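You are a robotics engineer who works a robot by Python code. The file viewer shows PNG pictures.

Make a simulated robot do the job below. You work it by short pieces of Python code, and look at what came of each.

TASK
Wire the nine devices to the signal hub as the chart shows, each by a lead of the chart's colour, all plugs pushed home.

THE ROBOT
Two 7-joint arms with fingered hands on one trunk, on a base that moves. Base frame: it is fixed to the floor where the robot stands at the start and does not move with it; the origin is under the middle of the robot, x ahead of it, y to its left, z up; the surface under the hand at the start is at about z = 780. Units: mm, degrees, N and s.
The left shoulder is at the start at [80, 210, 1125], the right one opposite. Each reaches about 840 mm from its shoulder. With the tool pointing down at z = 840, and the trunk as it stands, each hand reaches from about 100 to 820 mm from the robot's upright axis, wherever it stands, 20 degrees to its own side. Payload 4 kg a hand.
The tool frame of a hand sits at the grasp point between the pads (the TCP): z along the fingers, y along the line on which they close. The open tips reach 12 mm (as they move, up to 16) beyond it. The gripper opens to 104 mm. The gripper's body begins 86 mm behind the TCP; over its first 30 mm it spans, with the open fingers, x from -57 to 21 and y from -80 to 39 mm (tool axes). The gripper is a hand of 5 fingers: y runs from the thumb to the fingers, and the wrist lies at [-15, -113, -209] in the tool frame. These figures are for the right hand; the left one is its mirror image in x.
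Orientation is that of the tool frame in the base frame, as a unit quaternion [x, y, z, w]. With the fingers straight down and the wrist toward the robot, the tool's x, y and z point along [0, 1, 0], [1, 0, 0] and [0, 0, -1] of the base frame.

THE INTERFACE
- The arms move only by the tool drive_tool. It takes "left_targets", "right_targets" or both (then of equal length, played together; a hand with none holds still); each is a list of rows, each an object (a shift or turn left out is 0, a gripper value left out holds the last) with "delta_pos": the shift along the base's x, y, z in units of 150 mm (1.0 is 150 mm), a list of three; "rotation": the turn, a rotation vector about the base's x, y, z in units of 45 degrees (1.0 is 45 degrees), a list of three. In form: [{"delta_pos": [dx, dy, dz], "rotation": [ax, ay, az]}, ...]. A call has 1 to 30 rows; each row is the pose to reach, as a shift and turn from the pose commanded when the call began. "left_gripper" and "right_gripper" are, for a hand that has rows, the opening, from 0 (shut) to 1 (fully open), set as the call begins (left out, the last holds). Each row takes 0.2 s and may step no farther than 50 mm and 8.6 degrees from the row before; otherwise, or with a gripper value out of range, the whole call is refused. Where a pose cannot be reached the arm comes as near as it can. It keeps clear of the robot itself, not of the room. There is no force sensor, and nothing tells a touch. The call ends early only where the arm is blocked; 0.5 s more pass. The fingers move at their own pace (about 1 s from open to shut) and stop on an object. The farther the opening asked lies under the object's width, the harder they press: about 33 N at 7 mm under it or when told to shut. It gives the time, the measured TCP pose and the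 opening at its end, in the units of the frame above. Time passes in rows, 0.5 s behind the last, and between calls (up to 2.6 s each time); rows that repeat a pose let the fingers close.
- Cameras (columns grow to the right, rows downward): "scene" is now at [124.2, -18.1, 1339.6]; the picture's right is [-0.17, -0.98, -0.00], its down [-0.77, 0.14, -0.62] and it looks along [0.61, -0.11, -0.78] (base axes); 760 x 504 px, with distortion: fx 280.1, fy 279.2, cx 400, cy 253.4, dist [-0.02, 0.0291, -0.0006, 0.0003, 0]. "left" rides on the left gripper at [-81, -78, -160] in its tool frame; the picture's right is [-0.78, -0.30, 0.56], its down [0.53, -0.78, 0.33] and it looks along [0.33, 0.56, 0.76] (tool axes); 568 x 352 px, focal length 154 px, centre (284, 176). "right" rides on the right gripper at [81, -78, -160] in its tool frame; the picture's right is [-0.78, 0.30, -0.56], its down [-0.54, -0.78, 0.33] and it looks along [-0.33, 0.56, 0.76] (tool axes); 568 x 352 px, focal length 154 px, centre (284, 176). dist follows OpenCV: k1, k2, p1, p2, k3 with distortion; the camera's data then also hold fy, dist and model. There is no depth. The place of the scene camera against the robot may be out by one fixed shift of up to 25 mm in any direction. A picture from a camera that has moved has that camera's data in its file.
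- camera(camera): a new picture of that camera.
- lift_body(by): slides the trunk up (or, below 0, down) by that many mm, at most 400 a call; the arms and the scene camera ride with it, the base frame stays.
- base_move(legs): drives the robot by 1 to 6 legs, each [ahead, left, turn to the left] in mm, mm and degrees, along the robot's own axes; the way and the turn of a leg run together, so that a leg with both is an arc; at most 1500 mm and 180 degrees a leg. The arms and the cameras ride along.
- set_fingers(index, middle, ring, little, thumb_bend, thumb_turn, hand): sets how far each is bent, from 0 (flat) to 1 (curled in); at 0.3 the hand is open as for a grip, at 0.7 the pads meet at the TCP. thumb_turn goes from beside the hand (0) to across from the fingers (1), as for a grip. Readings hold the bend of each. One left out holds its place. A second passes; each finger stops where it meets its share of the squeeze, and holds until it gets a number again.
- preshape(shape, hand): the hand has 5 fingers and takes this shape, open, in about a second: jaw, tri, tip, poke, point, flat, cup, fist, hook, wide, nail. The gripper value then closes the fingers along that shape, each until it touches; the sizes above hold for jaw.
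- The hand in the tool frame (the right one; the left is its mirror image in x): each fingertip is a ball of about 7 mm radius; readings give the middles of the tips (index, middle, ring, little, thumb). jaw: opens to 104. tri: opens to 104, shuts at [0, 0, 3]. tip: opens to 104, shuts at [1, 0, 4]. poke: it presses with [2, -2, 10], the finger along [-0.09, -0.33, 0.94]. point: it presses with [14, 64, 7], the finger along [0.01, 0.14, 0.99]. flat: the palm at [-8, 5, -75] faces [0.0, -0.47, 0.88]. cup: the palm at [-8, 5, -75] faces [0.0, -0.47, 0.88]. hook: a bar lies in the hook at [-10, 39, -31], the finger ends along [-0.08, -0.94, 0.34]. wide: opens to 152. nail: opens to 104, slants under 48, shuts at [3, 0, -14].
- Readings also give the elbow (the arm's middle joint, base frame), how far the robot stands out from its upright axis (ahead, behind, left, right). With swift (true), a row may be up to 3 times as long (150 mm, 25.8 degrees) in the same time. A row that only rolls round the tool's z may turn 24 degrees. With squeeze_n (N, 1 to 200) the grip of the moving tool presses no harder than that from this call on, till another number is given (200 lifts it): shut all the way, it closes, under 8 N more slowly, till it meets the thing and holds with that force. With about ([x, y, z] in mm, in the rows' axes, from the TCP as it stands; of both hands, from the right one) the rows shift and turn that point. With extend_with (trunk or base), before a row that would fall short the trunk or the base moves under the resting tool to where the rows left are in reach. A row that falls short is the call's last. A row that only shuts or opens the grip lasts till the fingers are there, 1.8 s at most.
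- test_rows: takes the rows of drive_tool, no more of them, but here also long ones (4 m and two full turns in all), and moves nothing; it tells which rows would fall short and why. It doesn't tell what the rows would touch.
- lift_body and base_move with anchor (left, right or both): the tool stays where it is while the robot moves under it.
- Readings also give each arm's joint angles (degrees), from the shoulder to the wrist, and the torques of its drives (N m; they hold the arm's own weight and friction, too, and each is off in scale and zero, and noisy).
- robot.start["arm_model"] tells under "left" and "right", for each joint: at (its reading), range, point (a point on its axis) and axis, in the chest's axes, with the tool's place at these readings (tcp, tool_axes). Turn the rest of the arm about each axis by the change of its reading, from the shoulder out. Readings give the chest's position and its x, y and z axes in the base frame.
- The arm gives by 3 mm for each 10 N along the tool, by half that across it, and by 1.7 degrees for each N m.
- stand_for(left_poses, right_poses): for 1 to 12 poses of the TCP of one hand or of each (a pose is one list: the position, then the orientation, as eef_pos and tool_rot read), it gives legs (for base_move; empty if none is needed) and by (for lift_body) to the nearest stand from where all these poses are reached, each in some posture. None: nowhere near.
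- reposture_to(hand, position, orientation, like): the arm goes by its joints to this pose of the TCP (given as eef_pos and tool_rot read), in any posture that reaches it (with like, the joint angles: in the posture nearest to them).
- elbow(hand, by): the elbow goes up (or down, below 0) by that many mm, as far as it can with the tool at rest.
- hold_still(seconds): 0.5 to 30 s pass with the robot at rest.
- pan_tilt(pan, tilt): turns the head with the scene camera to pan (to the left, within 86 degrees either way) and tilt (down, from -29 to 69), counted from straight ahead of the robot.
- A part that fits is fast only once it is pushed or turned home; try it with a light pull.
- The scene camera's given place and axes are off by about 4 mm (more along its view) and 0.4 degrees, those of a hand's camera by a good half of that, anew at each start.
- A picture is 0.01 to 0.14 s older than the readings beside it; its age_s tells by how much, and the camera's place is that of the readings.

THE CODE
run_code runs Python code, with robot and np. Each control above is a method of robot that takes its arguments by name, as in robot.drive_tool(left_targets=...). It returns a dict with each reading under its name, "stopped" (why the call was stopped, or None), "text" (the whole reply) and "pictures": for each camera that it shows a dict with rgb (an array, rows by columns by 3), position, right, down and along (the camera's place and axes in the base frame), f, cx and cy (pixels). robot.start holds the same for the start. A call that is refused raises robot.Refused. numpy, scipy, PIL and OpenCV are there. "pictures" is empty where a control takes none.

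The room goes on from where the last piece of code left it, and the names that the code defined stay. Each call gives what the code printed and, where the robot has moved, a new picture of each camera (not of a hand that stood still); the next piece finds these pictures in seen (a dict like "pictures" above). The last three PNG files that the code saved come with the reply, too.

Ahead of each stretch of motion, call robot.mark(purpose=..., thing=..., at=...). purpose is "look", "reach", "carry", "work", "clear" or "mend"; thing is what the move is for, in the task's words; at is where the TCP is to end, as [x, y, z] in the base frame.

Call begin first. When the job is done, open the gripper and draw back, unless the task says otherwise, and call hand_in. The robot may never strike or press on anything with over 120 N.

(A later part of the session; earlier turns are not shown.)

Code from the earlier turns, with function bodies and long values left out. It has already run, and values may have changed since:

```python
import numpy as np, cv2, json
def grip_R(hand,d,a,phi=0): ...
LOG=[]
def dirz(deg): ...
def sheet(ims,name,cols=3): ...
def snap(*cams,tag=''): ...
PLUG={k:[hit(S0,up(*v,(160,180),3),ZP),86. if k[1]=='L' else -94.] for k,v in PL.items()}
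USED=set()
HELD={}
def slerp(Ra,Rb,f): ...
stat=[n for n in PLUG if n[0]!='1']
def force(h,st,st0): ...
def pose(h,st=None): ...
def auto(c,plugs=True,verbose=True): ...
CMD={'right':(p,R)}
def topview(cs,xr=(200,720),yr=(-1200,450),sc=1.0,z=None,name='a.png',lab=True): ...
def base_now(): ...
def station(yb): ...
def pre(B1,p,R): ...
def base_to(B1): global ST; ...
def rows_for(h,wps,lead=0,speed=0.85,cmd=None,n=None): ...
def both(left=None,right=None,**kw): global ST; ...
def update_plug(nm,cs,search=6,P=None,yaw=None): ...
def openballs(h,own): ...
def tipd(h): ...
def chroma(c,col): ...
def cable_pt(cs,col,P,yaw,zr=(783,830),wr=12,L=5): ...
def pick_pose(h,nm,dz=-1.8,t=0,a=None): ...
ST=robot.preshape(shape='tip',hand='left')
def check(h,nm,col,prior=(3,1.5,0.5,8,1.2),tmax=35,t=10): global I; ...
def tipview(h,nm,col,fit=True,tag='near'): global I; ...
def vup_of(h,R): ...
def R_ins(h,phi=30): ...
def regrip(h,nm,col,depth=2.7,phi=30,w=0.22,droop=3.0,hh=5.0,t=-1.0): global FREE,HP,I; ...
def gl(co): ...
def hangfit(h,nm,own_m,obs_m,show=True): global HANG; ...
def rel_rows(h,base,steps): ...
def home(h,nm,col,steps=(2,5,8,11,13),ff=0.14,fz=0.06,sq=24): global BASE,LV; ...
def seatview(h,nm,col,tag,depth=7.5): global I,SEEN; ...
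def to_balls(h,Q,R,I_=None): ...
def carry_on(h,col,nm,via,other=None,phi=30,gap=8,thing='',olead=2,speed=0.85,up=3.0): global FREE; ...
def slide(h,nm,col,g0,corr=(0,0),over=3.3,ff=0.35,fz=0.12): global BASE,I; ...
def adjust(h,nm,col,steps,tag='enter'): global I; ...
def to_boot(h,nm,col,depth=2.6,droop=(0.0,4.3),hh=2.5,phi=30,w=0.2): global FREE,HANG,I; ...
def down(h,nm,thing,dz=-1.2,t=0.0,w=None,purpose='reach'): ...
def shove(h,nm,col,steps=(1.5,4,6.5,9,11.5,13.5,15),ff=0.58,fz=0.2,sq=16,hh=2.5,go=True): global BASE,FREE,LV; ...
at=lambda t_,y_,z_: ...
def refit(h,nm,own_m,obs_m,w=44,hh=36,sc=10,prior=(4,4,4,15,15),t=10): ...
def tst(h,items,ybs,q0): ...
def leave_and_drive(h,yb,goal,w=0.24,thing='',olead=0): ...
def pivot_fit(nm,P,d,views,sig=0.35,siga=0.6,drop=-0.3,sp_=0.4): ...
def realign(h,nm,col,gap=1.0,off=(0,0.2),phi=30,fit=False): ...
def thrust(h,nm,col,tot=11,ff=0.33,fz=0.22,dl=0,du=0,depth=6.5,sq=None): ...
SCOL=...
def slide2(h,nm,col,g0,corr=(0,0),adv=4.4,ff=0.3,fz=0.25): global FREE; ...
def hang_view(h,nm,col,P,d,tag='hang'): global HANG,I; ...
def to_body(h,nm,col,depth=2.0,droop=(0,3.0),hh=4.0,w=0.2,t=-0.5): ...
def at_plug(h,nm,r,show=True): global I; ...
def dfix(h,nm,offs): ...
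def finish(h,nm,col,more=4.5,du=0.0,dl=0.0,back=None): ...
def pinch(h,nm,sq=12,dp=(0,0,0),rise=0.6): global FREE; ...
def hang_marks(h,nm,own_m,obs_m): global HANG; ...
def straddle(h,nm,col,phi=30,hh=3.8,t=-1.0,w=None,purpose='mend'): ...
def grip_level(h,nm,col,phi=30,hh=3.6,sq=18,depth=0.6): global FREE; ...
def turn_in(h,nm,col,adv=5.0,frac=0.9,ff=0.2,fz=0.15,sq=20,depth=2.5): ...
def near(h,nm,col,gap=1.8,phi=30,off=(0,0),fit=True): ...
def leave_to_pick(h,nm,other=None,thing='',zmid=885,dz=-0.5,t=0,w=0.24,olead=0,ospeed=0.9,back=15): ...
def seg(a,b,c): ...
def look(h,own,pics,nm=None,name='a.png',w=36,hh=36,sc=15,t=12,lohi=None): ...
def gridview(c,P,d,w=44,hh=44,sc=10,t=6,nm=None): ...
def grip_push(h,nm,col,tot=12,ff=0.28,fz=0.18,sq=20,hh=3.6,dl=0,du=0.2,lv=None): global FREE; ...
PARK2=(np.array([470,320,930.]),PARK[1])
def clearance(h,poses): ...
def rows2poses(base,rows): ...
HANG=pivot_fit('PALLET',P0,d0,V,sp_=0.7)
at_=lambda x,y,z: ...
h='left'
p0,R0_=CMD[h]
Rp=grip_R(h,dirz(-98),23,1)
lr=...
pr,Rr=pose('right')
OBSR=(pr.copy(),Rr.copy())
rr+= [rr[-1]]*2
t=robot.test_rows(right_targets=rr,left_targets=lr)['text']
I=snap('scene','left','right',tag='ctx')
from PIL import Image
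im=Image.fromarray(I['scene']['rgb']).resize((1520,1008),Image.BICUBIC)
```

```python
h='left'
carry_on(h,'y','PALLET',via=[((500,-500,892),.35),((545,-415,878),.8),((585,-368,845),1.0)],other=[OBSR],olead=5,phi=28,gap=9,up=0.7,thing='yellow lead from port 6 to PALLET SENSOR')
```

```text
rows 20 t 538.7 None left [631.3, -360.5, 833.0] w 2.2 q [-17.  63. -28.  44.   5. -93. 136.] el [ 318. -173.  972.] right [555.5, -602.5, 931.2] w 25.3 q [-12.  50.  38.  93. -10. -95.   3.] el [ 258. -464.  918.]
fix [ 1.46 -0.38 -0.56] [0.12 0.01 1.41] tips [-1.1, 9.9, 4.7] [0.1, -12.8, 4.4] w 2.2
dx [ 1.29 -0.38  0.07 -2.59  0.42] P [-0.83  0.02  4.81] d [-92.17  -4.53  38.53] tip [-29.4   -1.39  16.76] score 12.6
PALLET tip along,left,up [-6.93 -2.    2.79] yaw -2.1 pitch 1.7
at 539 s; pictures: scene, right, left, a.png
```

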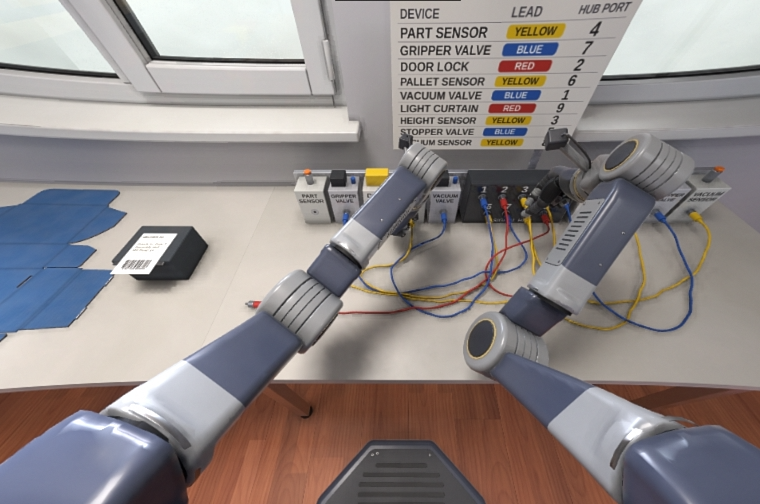

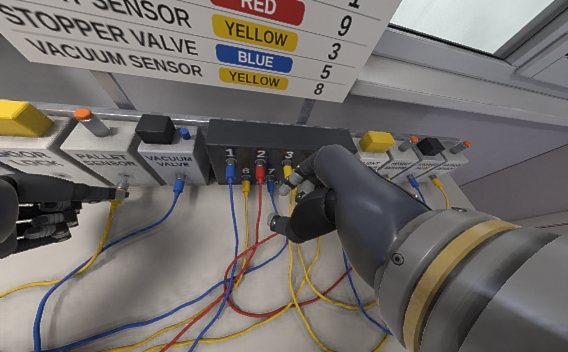

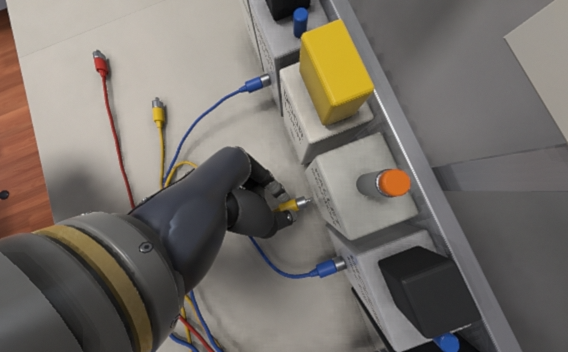

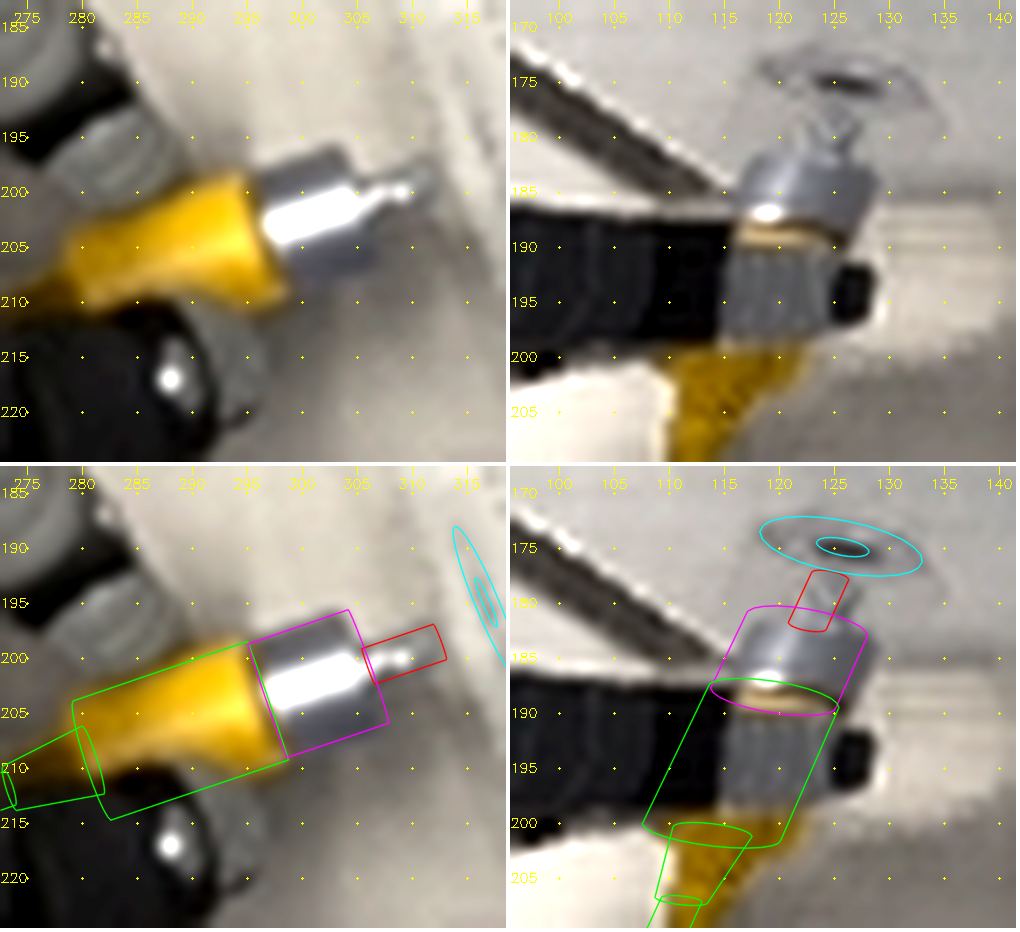

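```python
S=snap('scene',tag='pre PALLET')
topview([S['scene'],I['right'],I['left']],xr=(350,700),yr=(-700,0),sc=1.5)
```

```text
at 539 s; pictures: a.png
```

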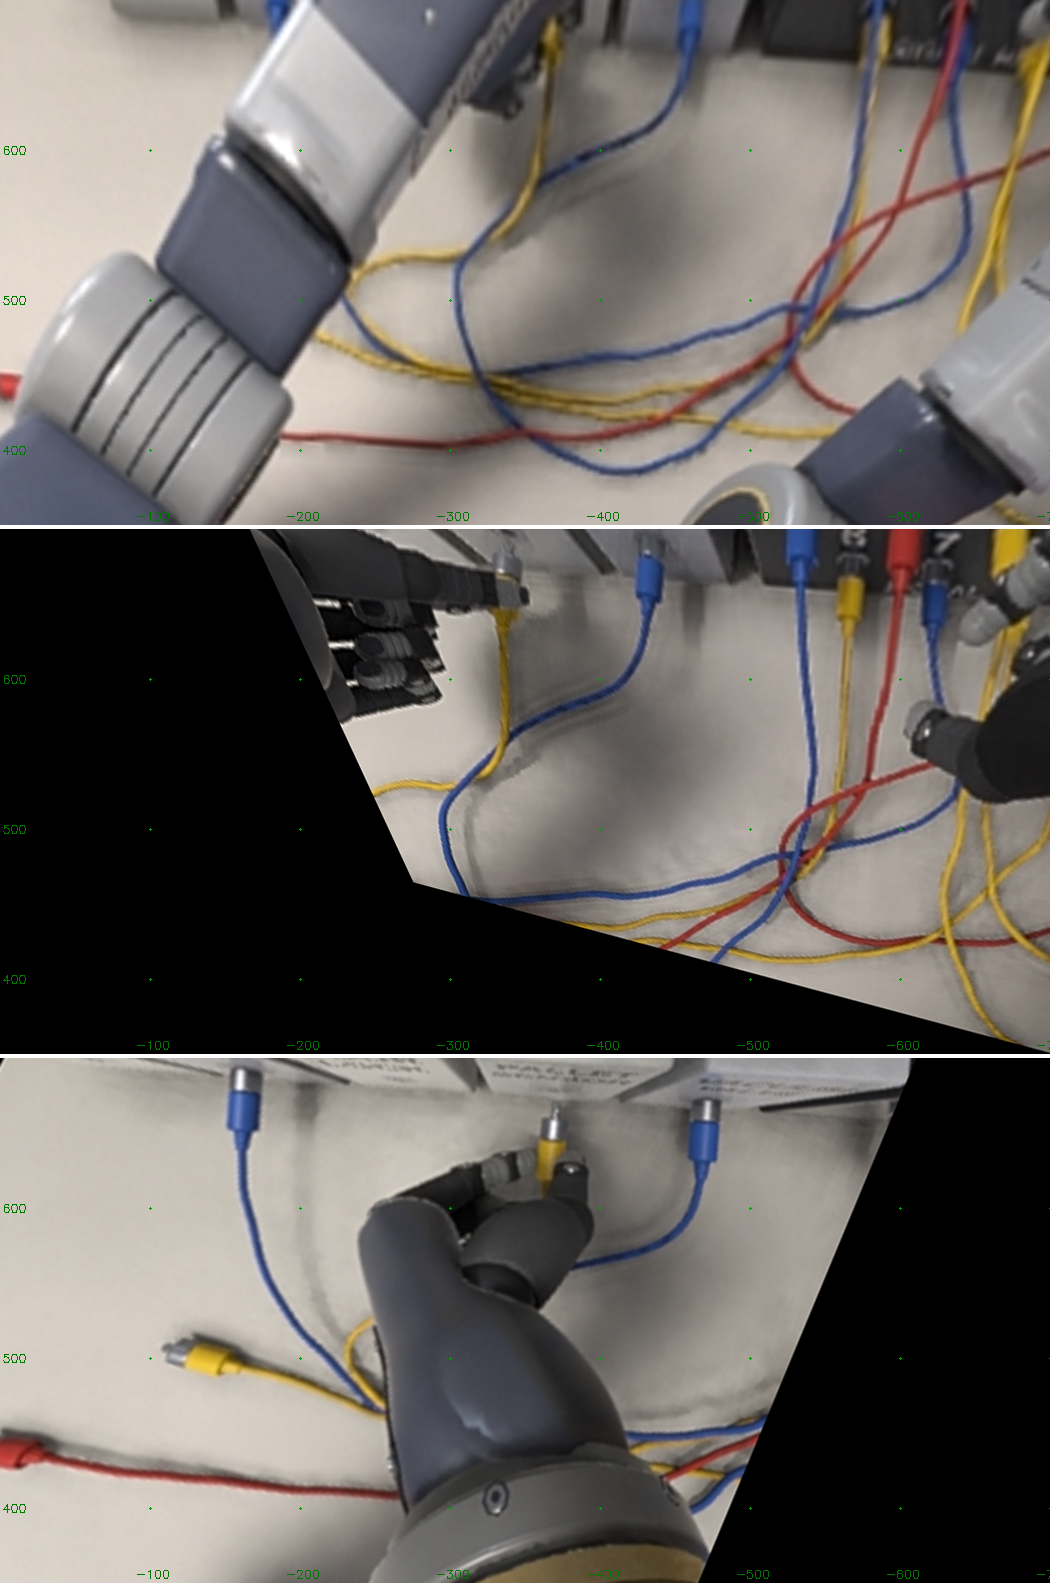

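```python
dfix(h,'PALLET',[(29,1.1),(17,1.1),(-14,1.8)]); print(HELD[h]); look(h,I[h],[I[h],I['right']],'PALLET',w=46,hh=42,sc=11,t=10)
```

```text
depth [ 2.65 -1.37] res [ 0.07 -0.11  0.1 ] P [0.25 1.02 7.01] d [-92.94  -5.41  36.5 ]
PALLET tip along,left,up [-7.08 -2.18  0.88] yaw -2.0 pitch 3.1
(array([0.25, 1.02, 7.01]), array([-0.93, -0.05,  0.37]))
at 539 s; pictures: a.png
```

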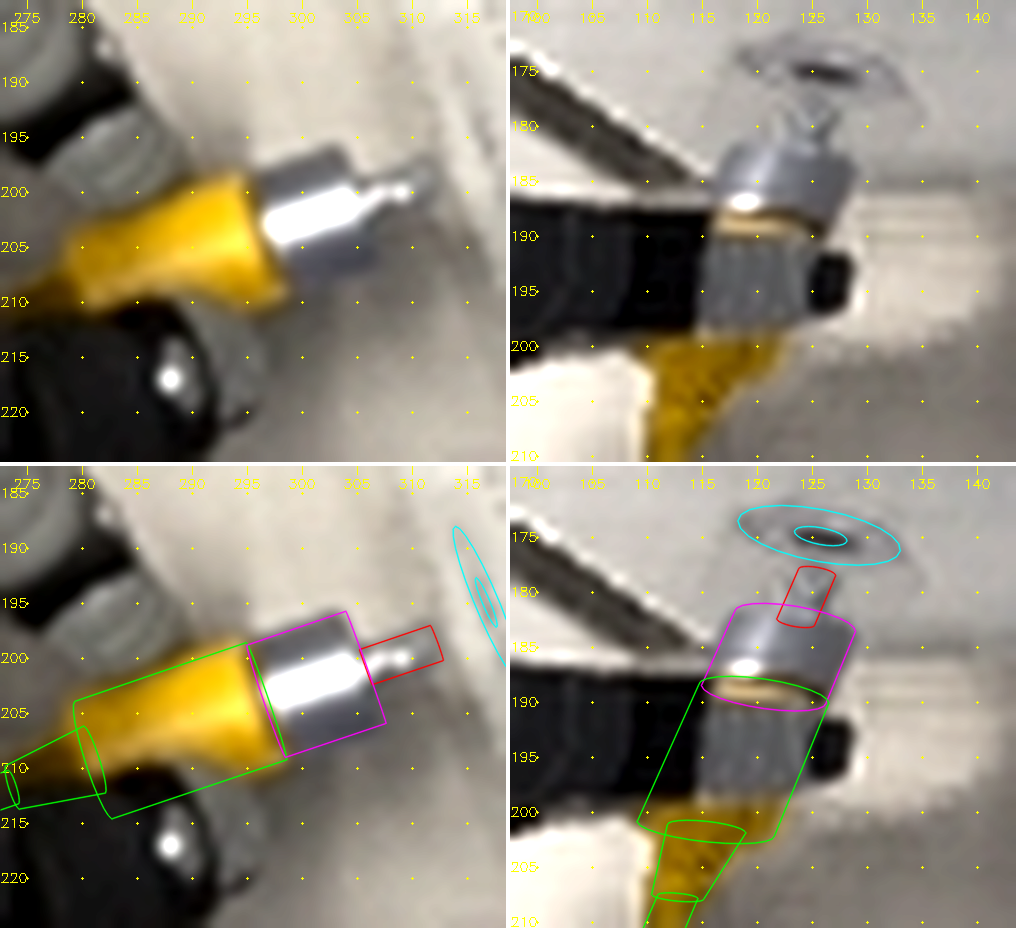

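```python
CMD[h]=pose(h); near(h,'PALLET','y',gap=1.8,phi=28,off=(0,0.2),fit=False)
```

```text
PALLET tip along,left,up [-7.08 -2.18  0.88] yaw -2.0 pitch 3.1
left t 539.6 None w 1.9 tips [-1.5, 10.9, 5.2] [0.1, -12.8, 4.4] F [-0.29  0.01  1.02]
hand: PALLET tip along,left,up [-3.76  0.34  0.08] yaw 0.3 pitch -0.2
at 540 s; pictures: scene, left, a.png
```

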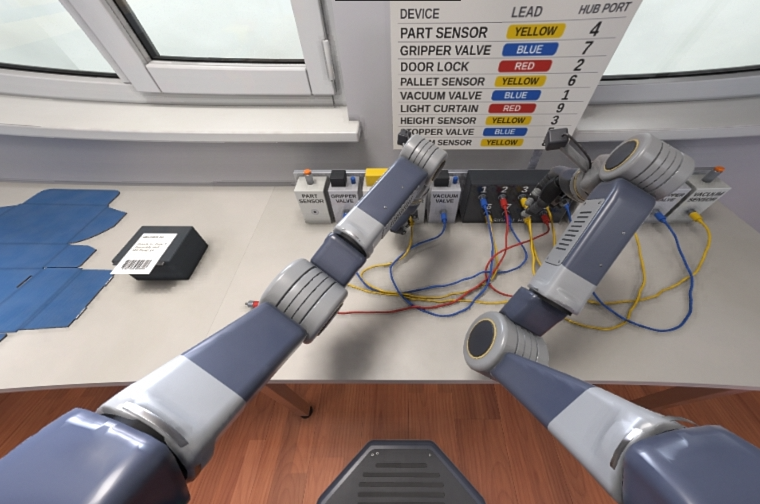

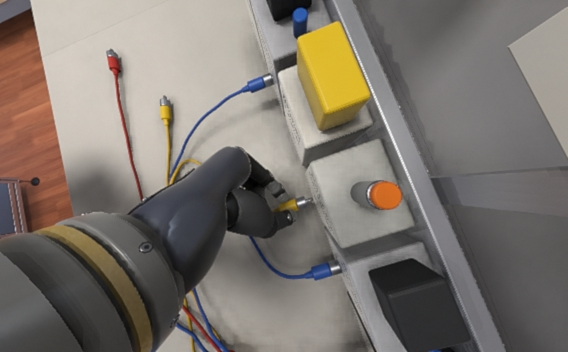

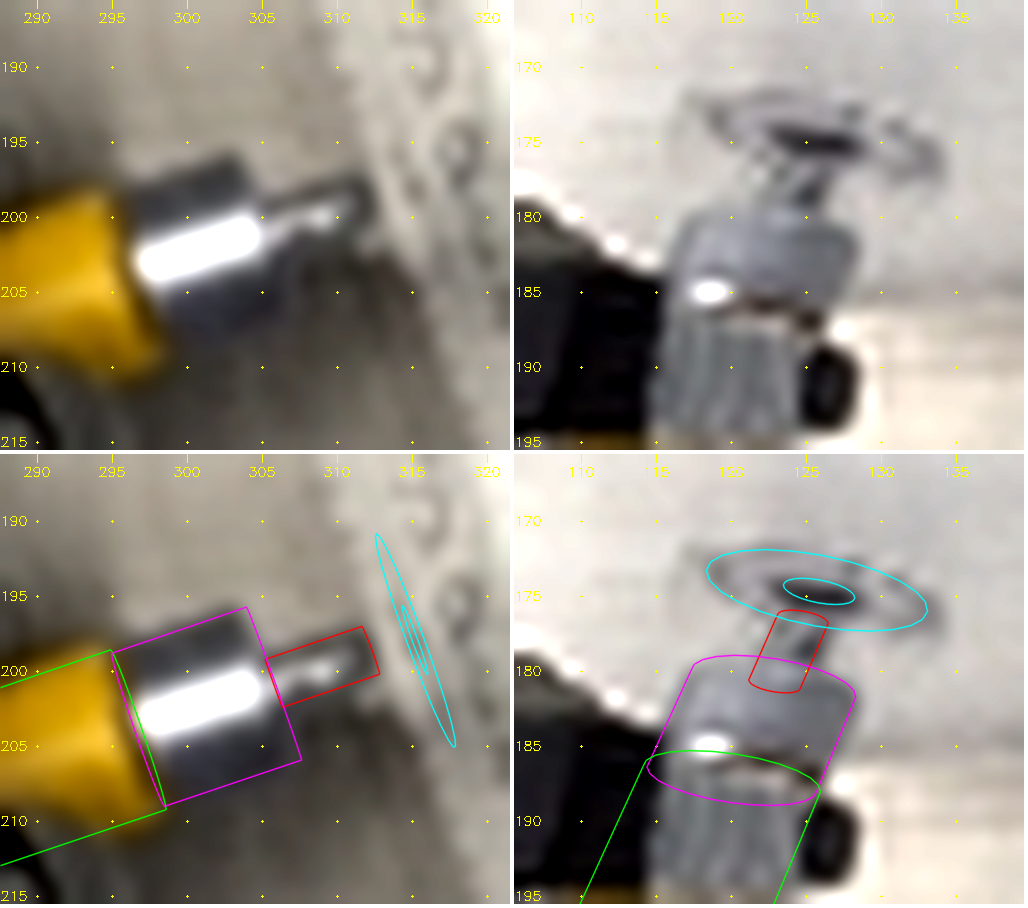

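```python
slide2(h,'PALLET','y',3.7,corr=(-0.3,0.1),adv=5.0,ff=0.22,fz=0.1)
```

```text
left t 540.9 None w 3.8 tips [-1.0, 9.6, 5.4] [2.2, -11.8, 2.9] F [ 3.46 -0.76 -0.19]
hand: PALLET tip along,left,up [3.85 1.04 0.85] yaw 0.3 pitch -0.4
dx [-2.01  0.06 -0.01 -0.18  0.02] P [2.12 1.19 6.28] d [-92.94  -5.73  36.46] tip [-26.69  -0.58  17.58] score 9.5
plug: PALLET tip along,left,up [1.83 1.   0.89] yaw 0.2 pitch -0.3
tipd 21.4
at 541 s; pictures: scene, left, a.png
```

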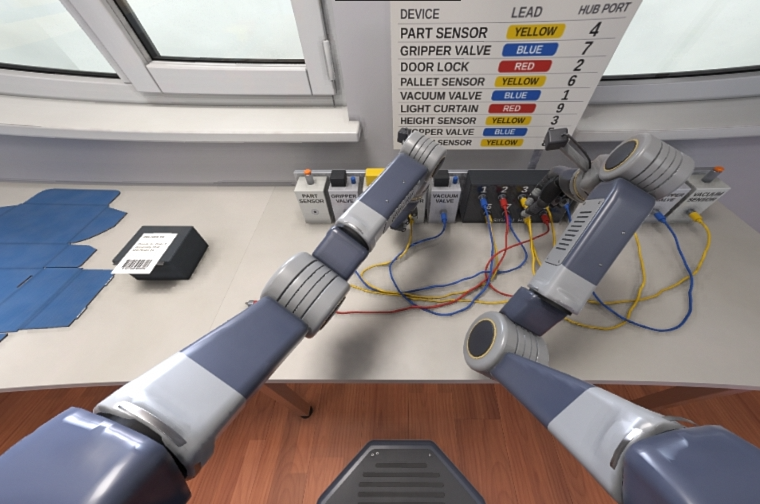

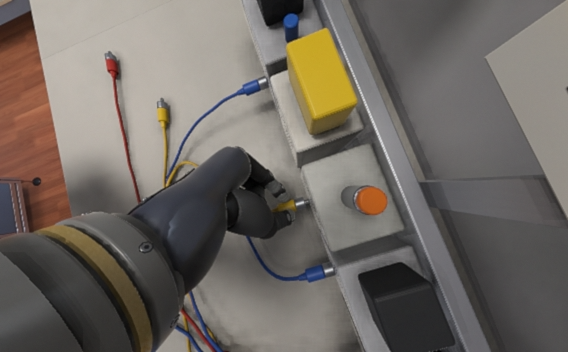

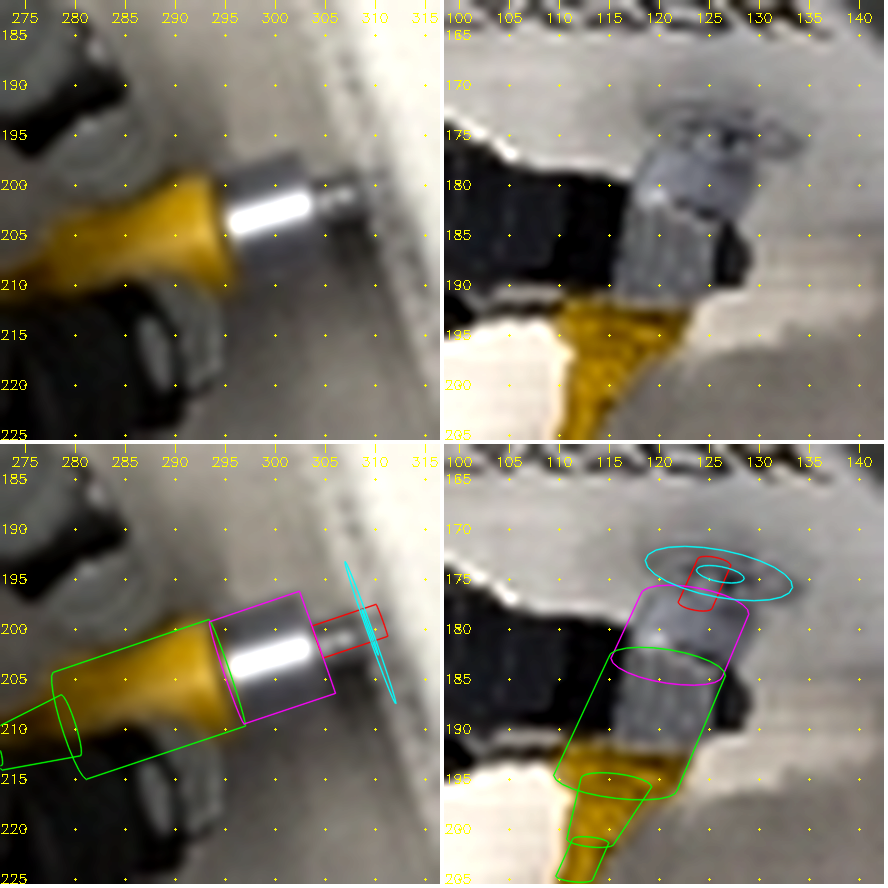

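```python
adjust(h,'PALLET','y',[(0.5,0.05,-0.2),(1.0,0.1,-0.4)]); print(tipd(h))
```

```text
left t 541.4 None w 4.0 tips [-1.0, 9.6, 5.4] [2.2, -11.8, 2.9] F [ 3.89 -0.89  0.37]
hand: PALLET tip along,left,up [4.89 0.94 0.14] yaw 0.3 pitch -0.3
dx [-2.27 -0.02  0.01  0.07  0.07] P [2.36 1.12 6.17] d [-93.    -5.28  36.39] tip [-26.47  -0.51  17.45] score 10.0
plug: PALLET tip along,left,up [2.62 0.96 0.18] yaw 0.4 pitch -0.3
21.4
at 541 s; pictures: scene, a.png
```

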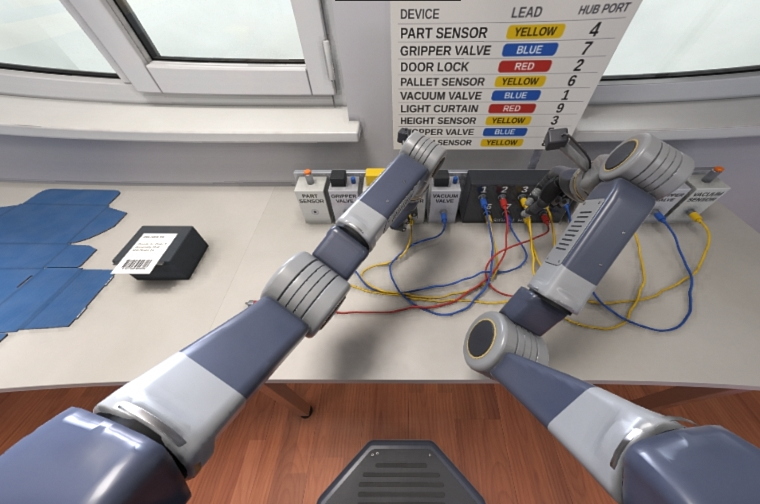

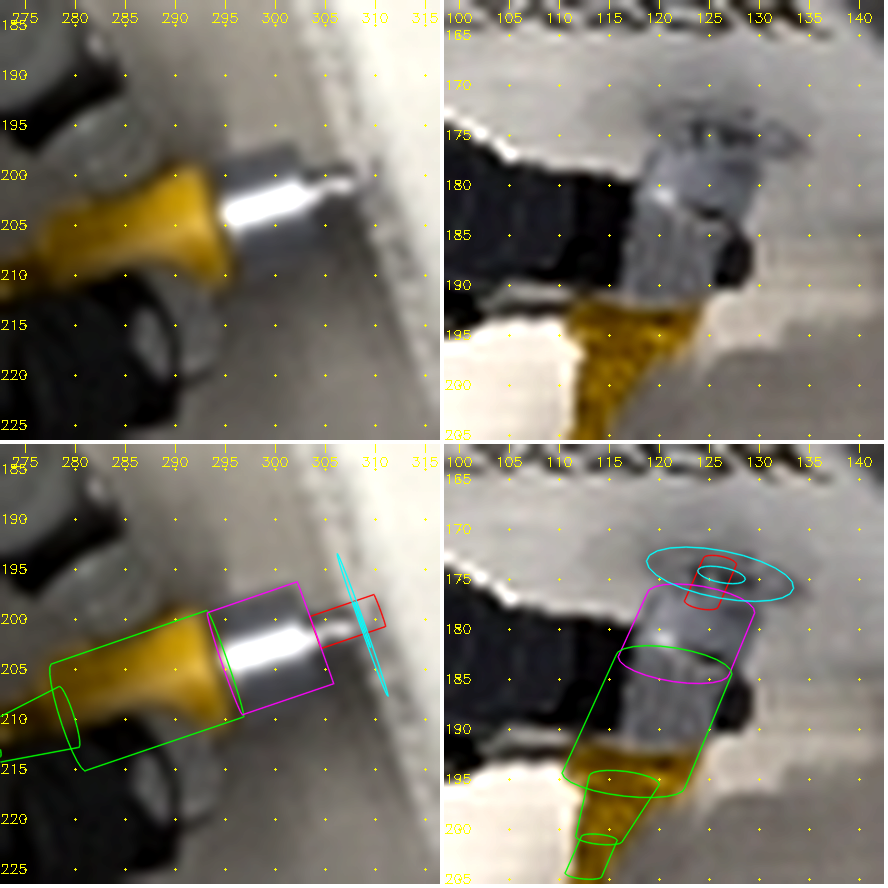

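```python
to_body(h,'PALLET','y',depth=2.2,droop=(0.3,3.8),w=0.245)
```

```text
left t 543.3 None w 24.7 tips [-0.2, 20.2, 4.1] [1.0, -21.3, 2.8] F [-0.17 -0.26 -0.88]
PALLET tip along,left,up [ 2.15  0.01 -2.77] body [-28.8   -0.56  -4.41] yaw 1.0 pitch 3.0
plug centre from the balls: along 2.3, pinch axis -1.2, depth h 3.7
at 543 s; pictures: scene, left, a.png
```

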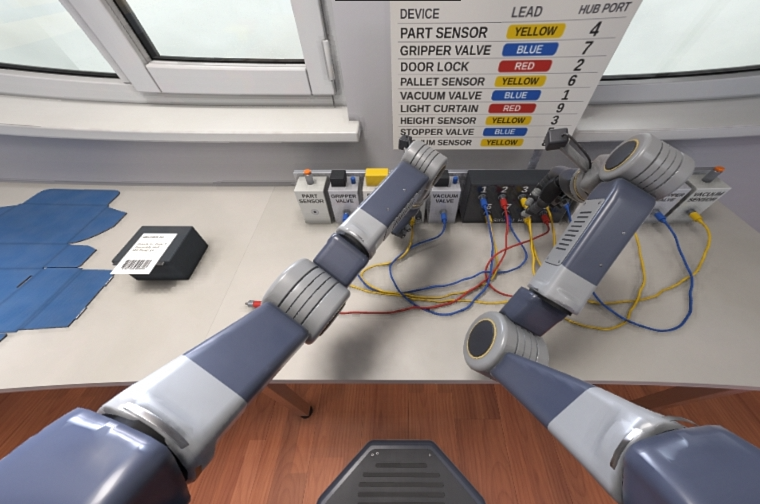

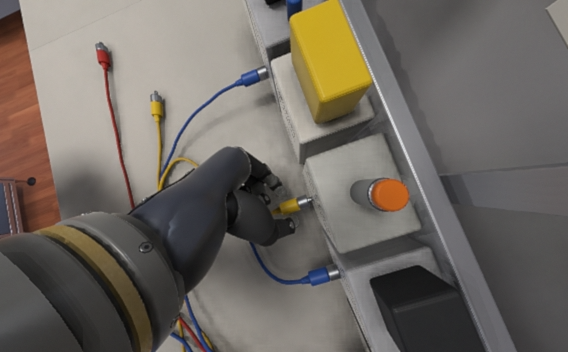

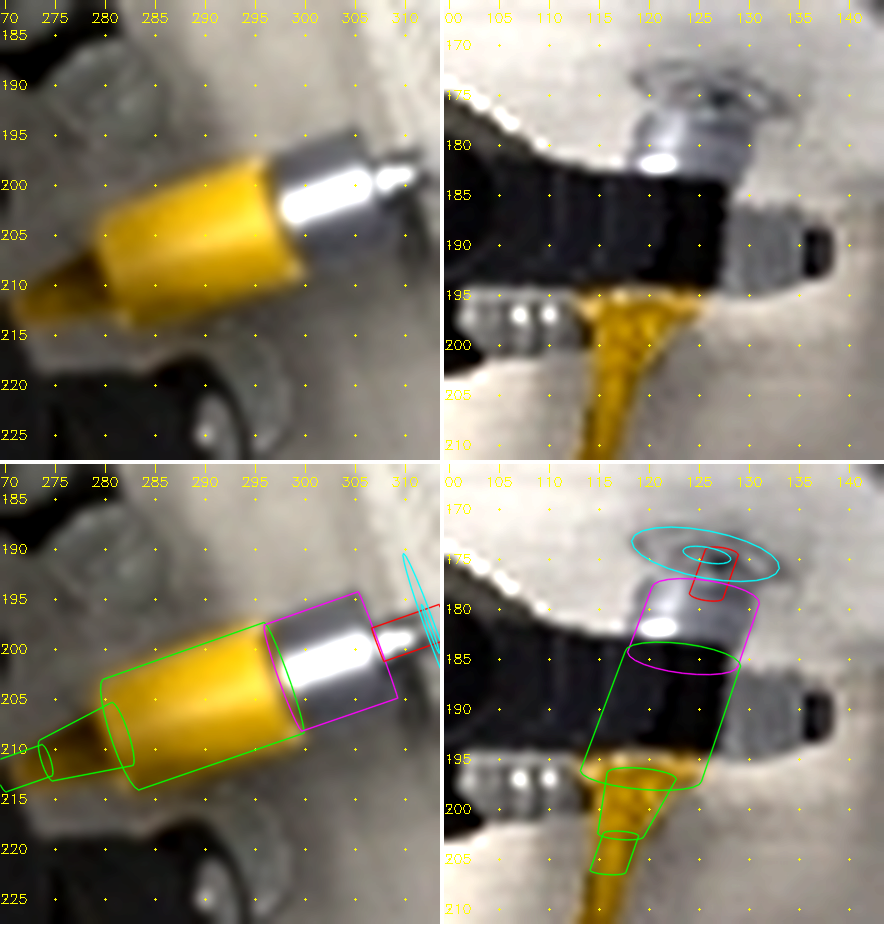

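```python
hang_marks(h,'PALLET',[(17,(302.4,201.4)),(0,(289.3,205.8)),(-16,(275.5,211.0)),(11.5,(297.8,203.1),1)],[(17,(124.1,180.3)),(-8,(119.2,195.3)),(-21,(116.2,204.5))])
```

```text
res [-0.04 -0.22  0.12  0.05 -0.03  0.03  0.   -0.01] x [ 1.07  0.27  1.87  0.06 -0.03]
PALLET tip along,left,up [ 1.07  0.09 -0.23] body [-29.81  -0.62  -2.89] yaw 1.3 pitch 4.9
plug centre from the balls: along 1.3, pinch axis -1.9, depth h 5.0
at 543 s; pictures: a.png
```

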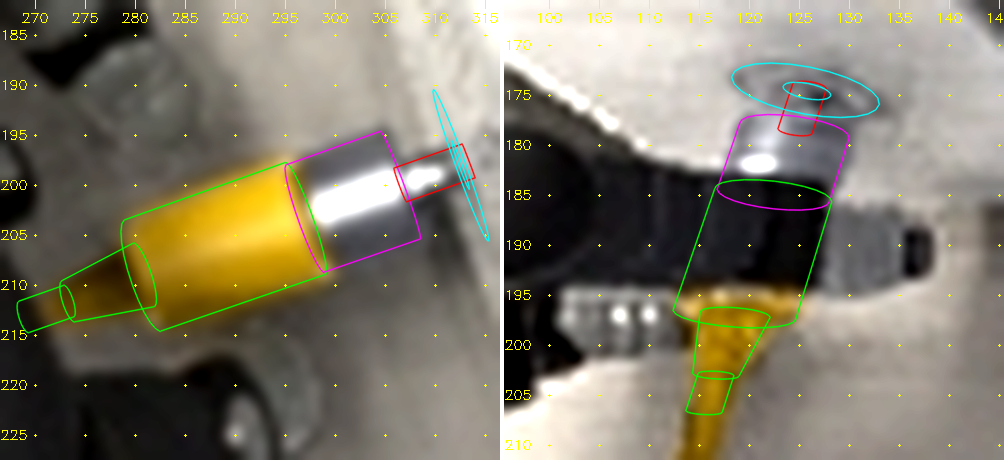

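```python
HANG=(HANG[0]+HANG[1]*0.9,HANG[1]); grip_push(h,'PALLET','y',ff=0.22,fz=0.12)
```

```text
left t 543.8 None w 24.7 tips [-0.2, 20.2, 4.1] [1.0, -21.3, 2.8] F [-0.25 -0.43 -0.51]
level by [0.67 2.72]
left t 546.7 None w 7.1 tips [-0.9, 9.7, 4.7] [1.6, -11.5, 2.3] F [6.94 0.15 5.94]
tipd 21.2
PALLET tip along,left,up [ 7.38  0.8  -0.38] body [-23.62   0.65  -0.29] yaw 0.3 pitch -0.2
balls mid [-23.2  -4.5  -4.7]
at 547 s; pictures: scene, left, a.png
```

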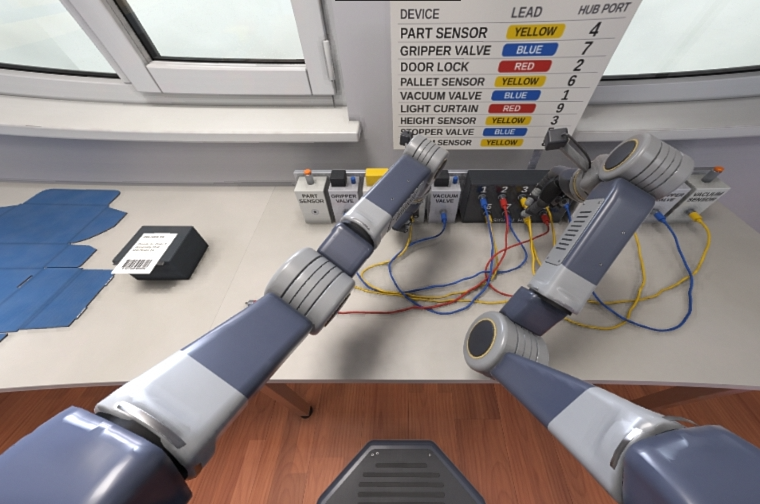

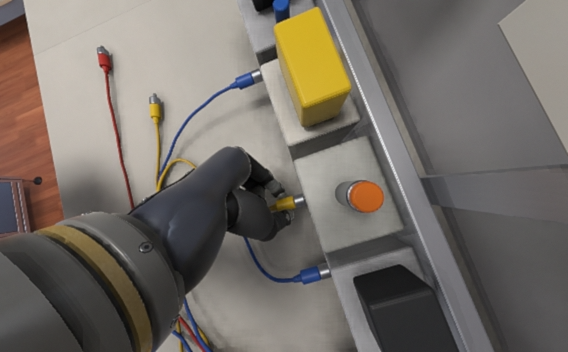

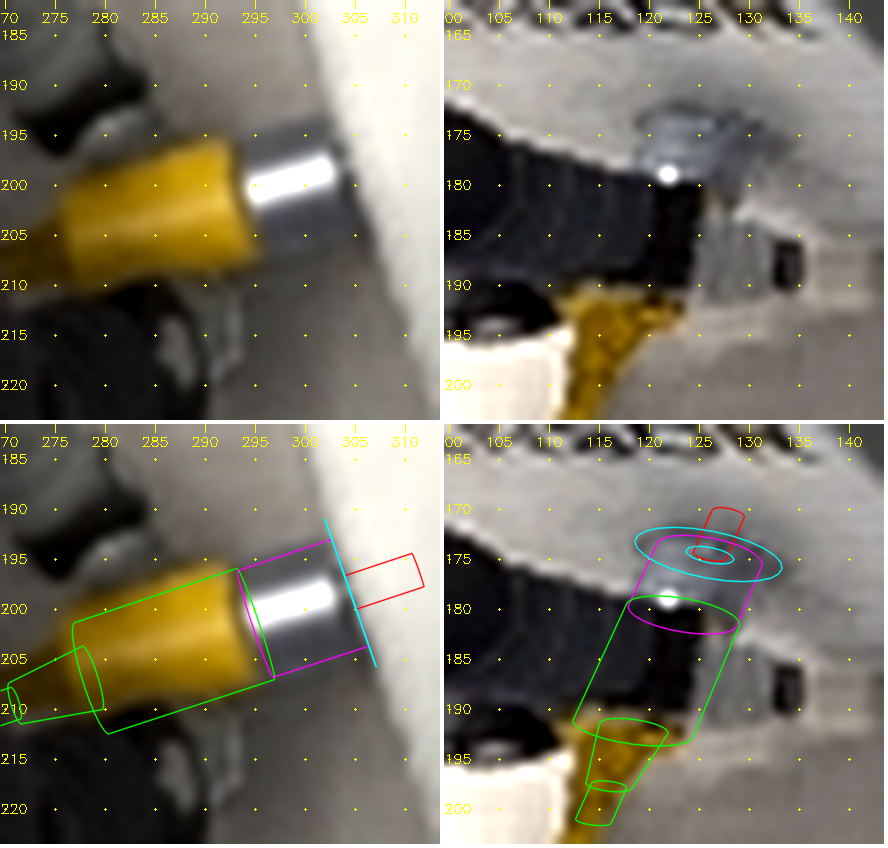

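```python
finish(h,'PALLET','y',more=4.5,du=-1.0,dl=0.0)
```

```text
left t 548.2 None w 7.2 tips [-0.9, 9.7, 4.7] [0.0, -11.3, 2.0] F [-2.44  3.45  1.95]
PALLET tip along,left,up [ 8.66  0.55 -0.23] body [-22.34   0.57  -0.26] yaw -0.0 pitch 0.1
balls mid [-23.9  -4.9  -4.9]
at 548 s; pictures: scene, a.png
```

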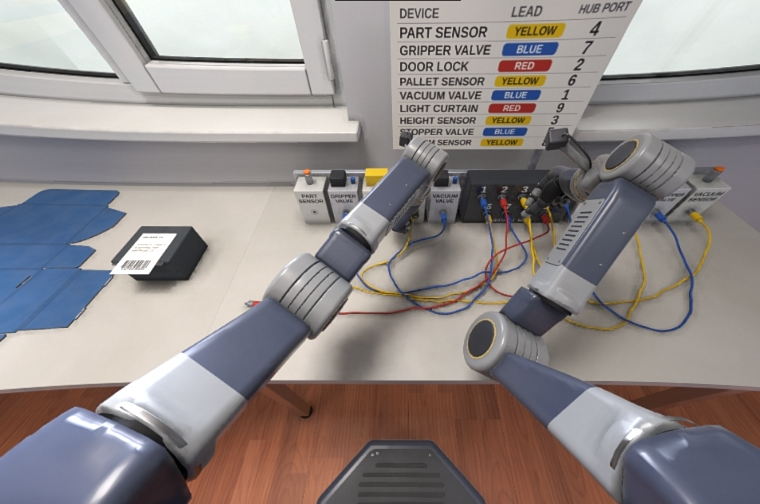

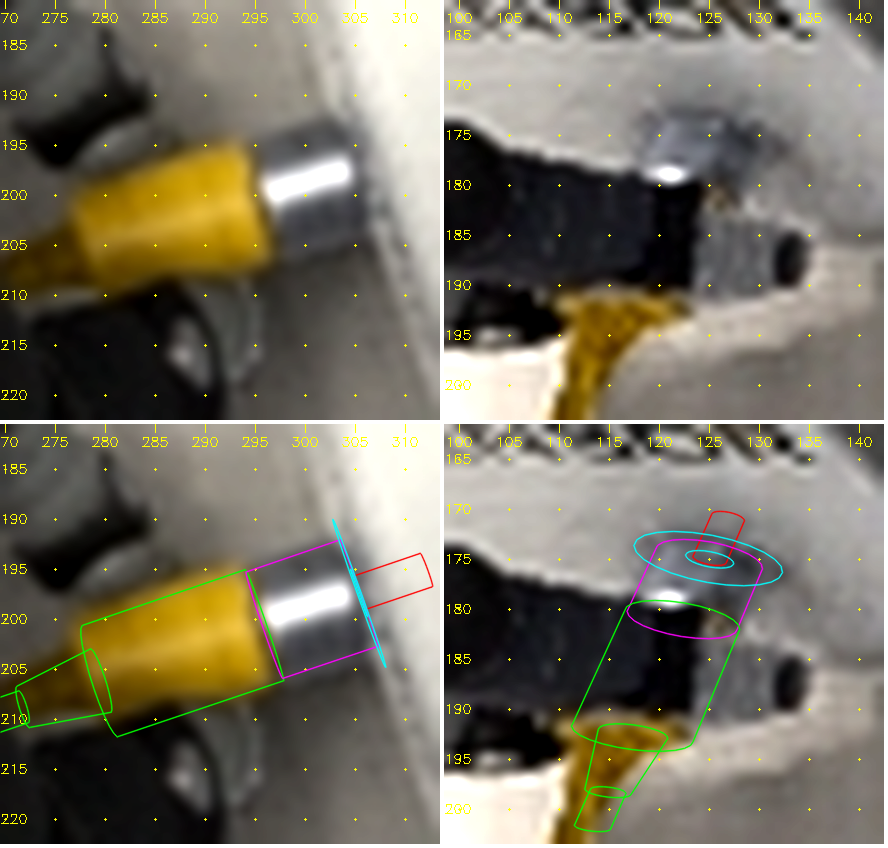

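```python
print(PARK2, stat, PLUG['4L'], PLUG['6L'], base_now())
update_plug('4L',[I['left']]); update_plug('6L',[I['left']])
```

```text
(array([470., 320., 930.]), array([[-0.33,  0.93,  0.14],
       [ 0.86,  0.36, -0.36],
       [-0.39,  0.  , -0.92]])) ['6L'] [array([ 514.36, -139.58,  789.29]), 82.46192189102483] [array([440.26,  -7.36, 789.29]), 85.53819134837286] [ -23.2 -295.7   -4. ]
4L [ 501.82 -143.54  789.29] 75.9 q 0.094 moved [-12.54  -3.96]
6L [443.1  -15.16 789.29] 81.7 q 0.105 moved [ 2.85 -7.8 ]
at 548 s; pictures: none, as the robot has not moved
```

```python
SCOL['PALLET']='y' if 'PALLET' not in SCOL else SCOL['PALLET']
print(SCOL, USED)
pg,Rg=pick_pose('right','4L',-0.3,0.5); B1=station(-50)
goal={'left':PARK2,'right':(pg+[0,0,75],Rg)}
print(pg, pre(B1,*goal['right'])[0], pre(B1,*goal['left'])[0])
po,Ro_=pre(B1,*goal['right'])
rr=rows_for('right',[(po,Ro_)],lead=5,speed=0.8); print(len(rr)); print(robot.test_rows(right_targets=rr)['text'])
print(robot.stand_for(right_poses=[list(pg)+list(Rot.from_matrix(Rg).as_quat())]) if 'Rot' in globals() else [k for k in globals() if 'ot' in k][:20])
```

```text
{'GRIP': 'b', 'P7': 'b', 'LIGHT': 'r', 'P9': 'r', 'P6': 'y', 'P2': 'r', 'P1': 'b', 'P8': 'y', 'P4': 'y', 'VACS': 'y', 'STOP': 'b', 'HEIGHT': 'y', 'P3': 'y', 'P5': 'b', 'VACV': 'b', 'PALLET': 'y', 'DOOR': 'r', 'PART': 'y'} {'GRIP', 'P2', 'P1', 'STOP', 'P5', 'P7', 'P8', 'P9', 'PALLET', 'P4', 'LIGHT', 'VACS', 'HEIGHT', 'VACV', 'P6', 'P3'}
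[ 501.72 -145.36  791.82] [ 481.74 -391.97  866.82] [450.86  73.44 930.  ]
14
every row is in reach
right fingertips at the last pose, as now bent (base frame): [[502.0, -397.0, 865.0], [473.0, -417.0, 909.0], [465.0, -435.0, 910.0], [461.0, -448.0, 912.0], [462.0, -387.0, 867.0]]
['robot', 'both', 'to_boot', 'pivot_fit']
at 548 s; pictures: scene
```

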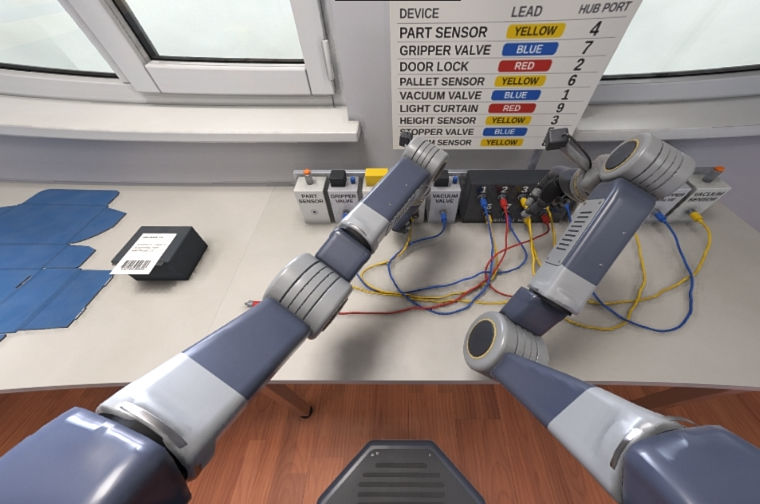

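```python
B1=leave_and_drive('left',-50,goal,w=0.24,thing='yellow plug in PALLET SENSOR',olead=6)
if B1 is not None:
    robot.mark(purpose='reach',thing='loose plug of the yellow lead from port 4',at=pg.round(1).tolist()); base_to(B1)
    I=snap('scene','left','right',tag='base -50')
    for c in I.values(): auto(c,verbose=False)
    topview([I['scene'],I['right']],xr=(330,700),yr=(-800,60),sc=1.5)
```

```text
rows 18 t 553.8 None left [450.5, 75.0, 928.8] w 25.0 q [  65.   37.  -24.  109.   43. -102.   17.] el [143.  63. 873.] right [483.1, -394.1, 869.7] w 25.3 q [-42.  28.  36. 109.  -6. -90.  19.] el [ 137. -422.  847.]
base [-4.8, -54.6, -3.7] None t 556.1 L [465.9, 316.0, 929.0] R [501.4, -153.7, 870.4]
at 556 s; pictures: scene, right, left, a.png
```

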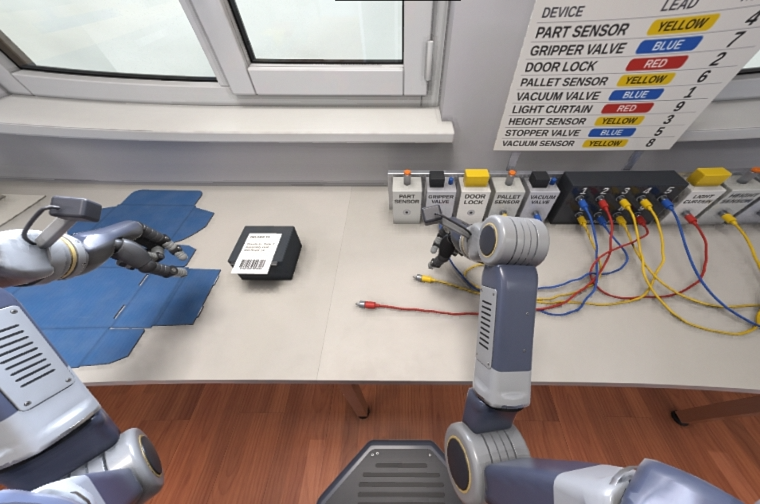

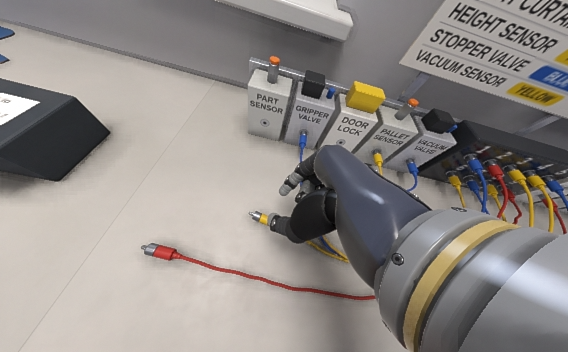

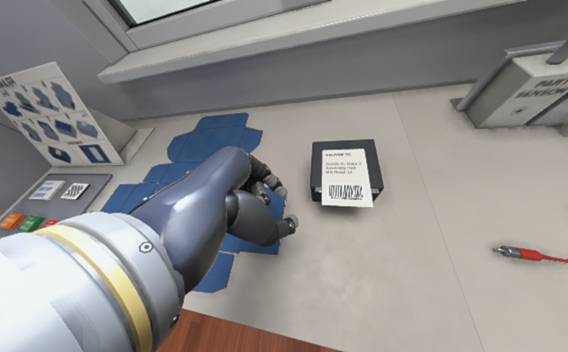

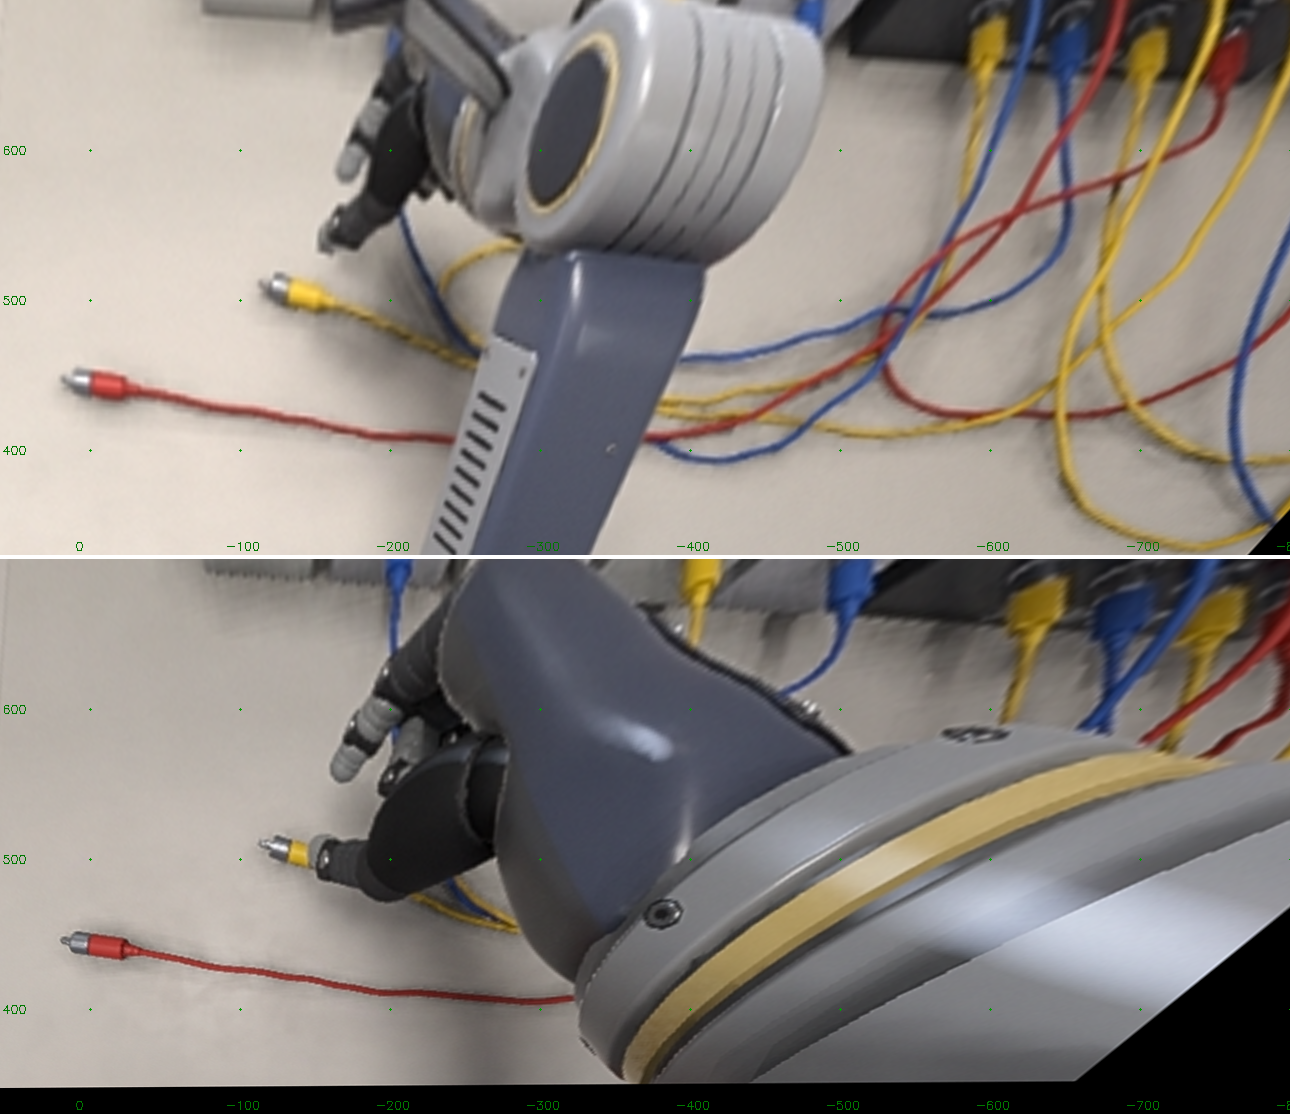

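```python
cl=[c for c in LOG if c['tag']=='ctx' and c['cam']=='left'][-1]; cr=[c for c in LOG if c['tag']=='ctx' and c['cam']=='right'][-1]; cp=[c for c in LOG if c['tag']=='pre PALLET' and c['cam']=='right'][-1]
def crop(c,x0,y0,x1,y1,s):
    return cv2.resize(c['rgb'][y0:y1,x0:x1],None,fx=s,fy=s,interpolation=cv2.INTER_CUBIC)
sheet([crop(cl,170,190,370,350,5)],'a.png',1); sheet([crop(cp,140,190,380,352,5)],'b.png',1); sheet([crop(I['scene'],525,200,705,335,6)],'c.png',1)
```

```text
at 556 s; pictures: a.png, b.png, c.png
```

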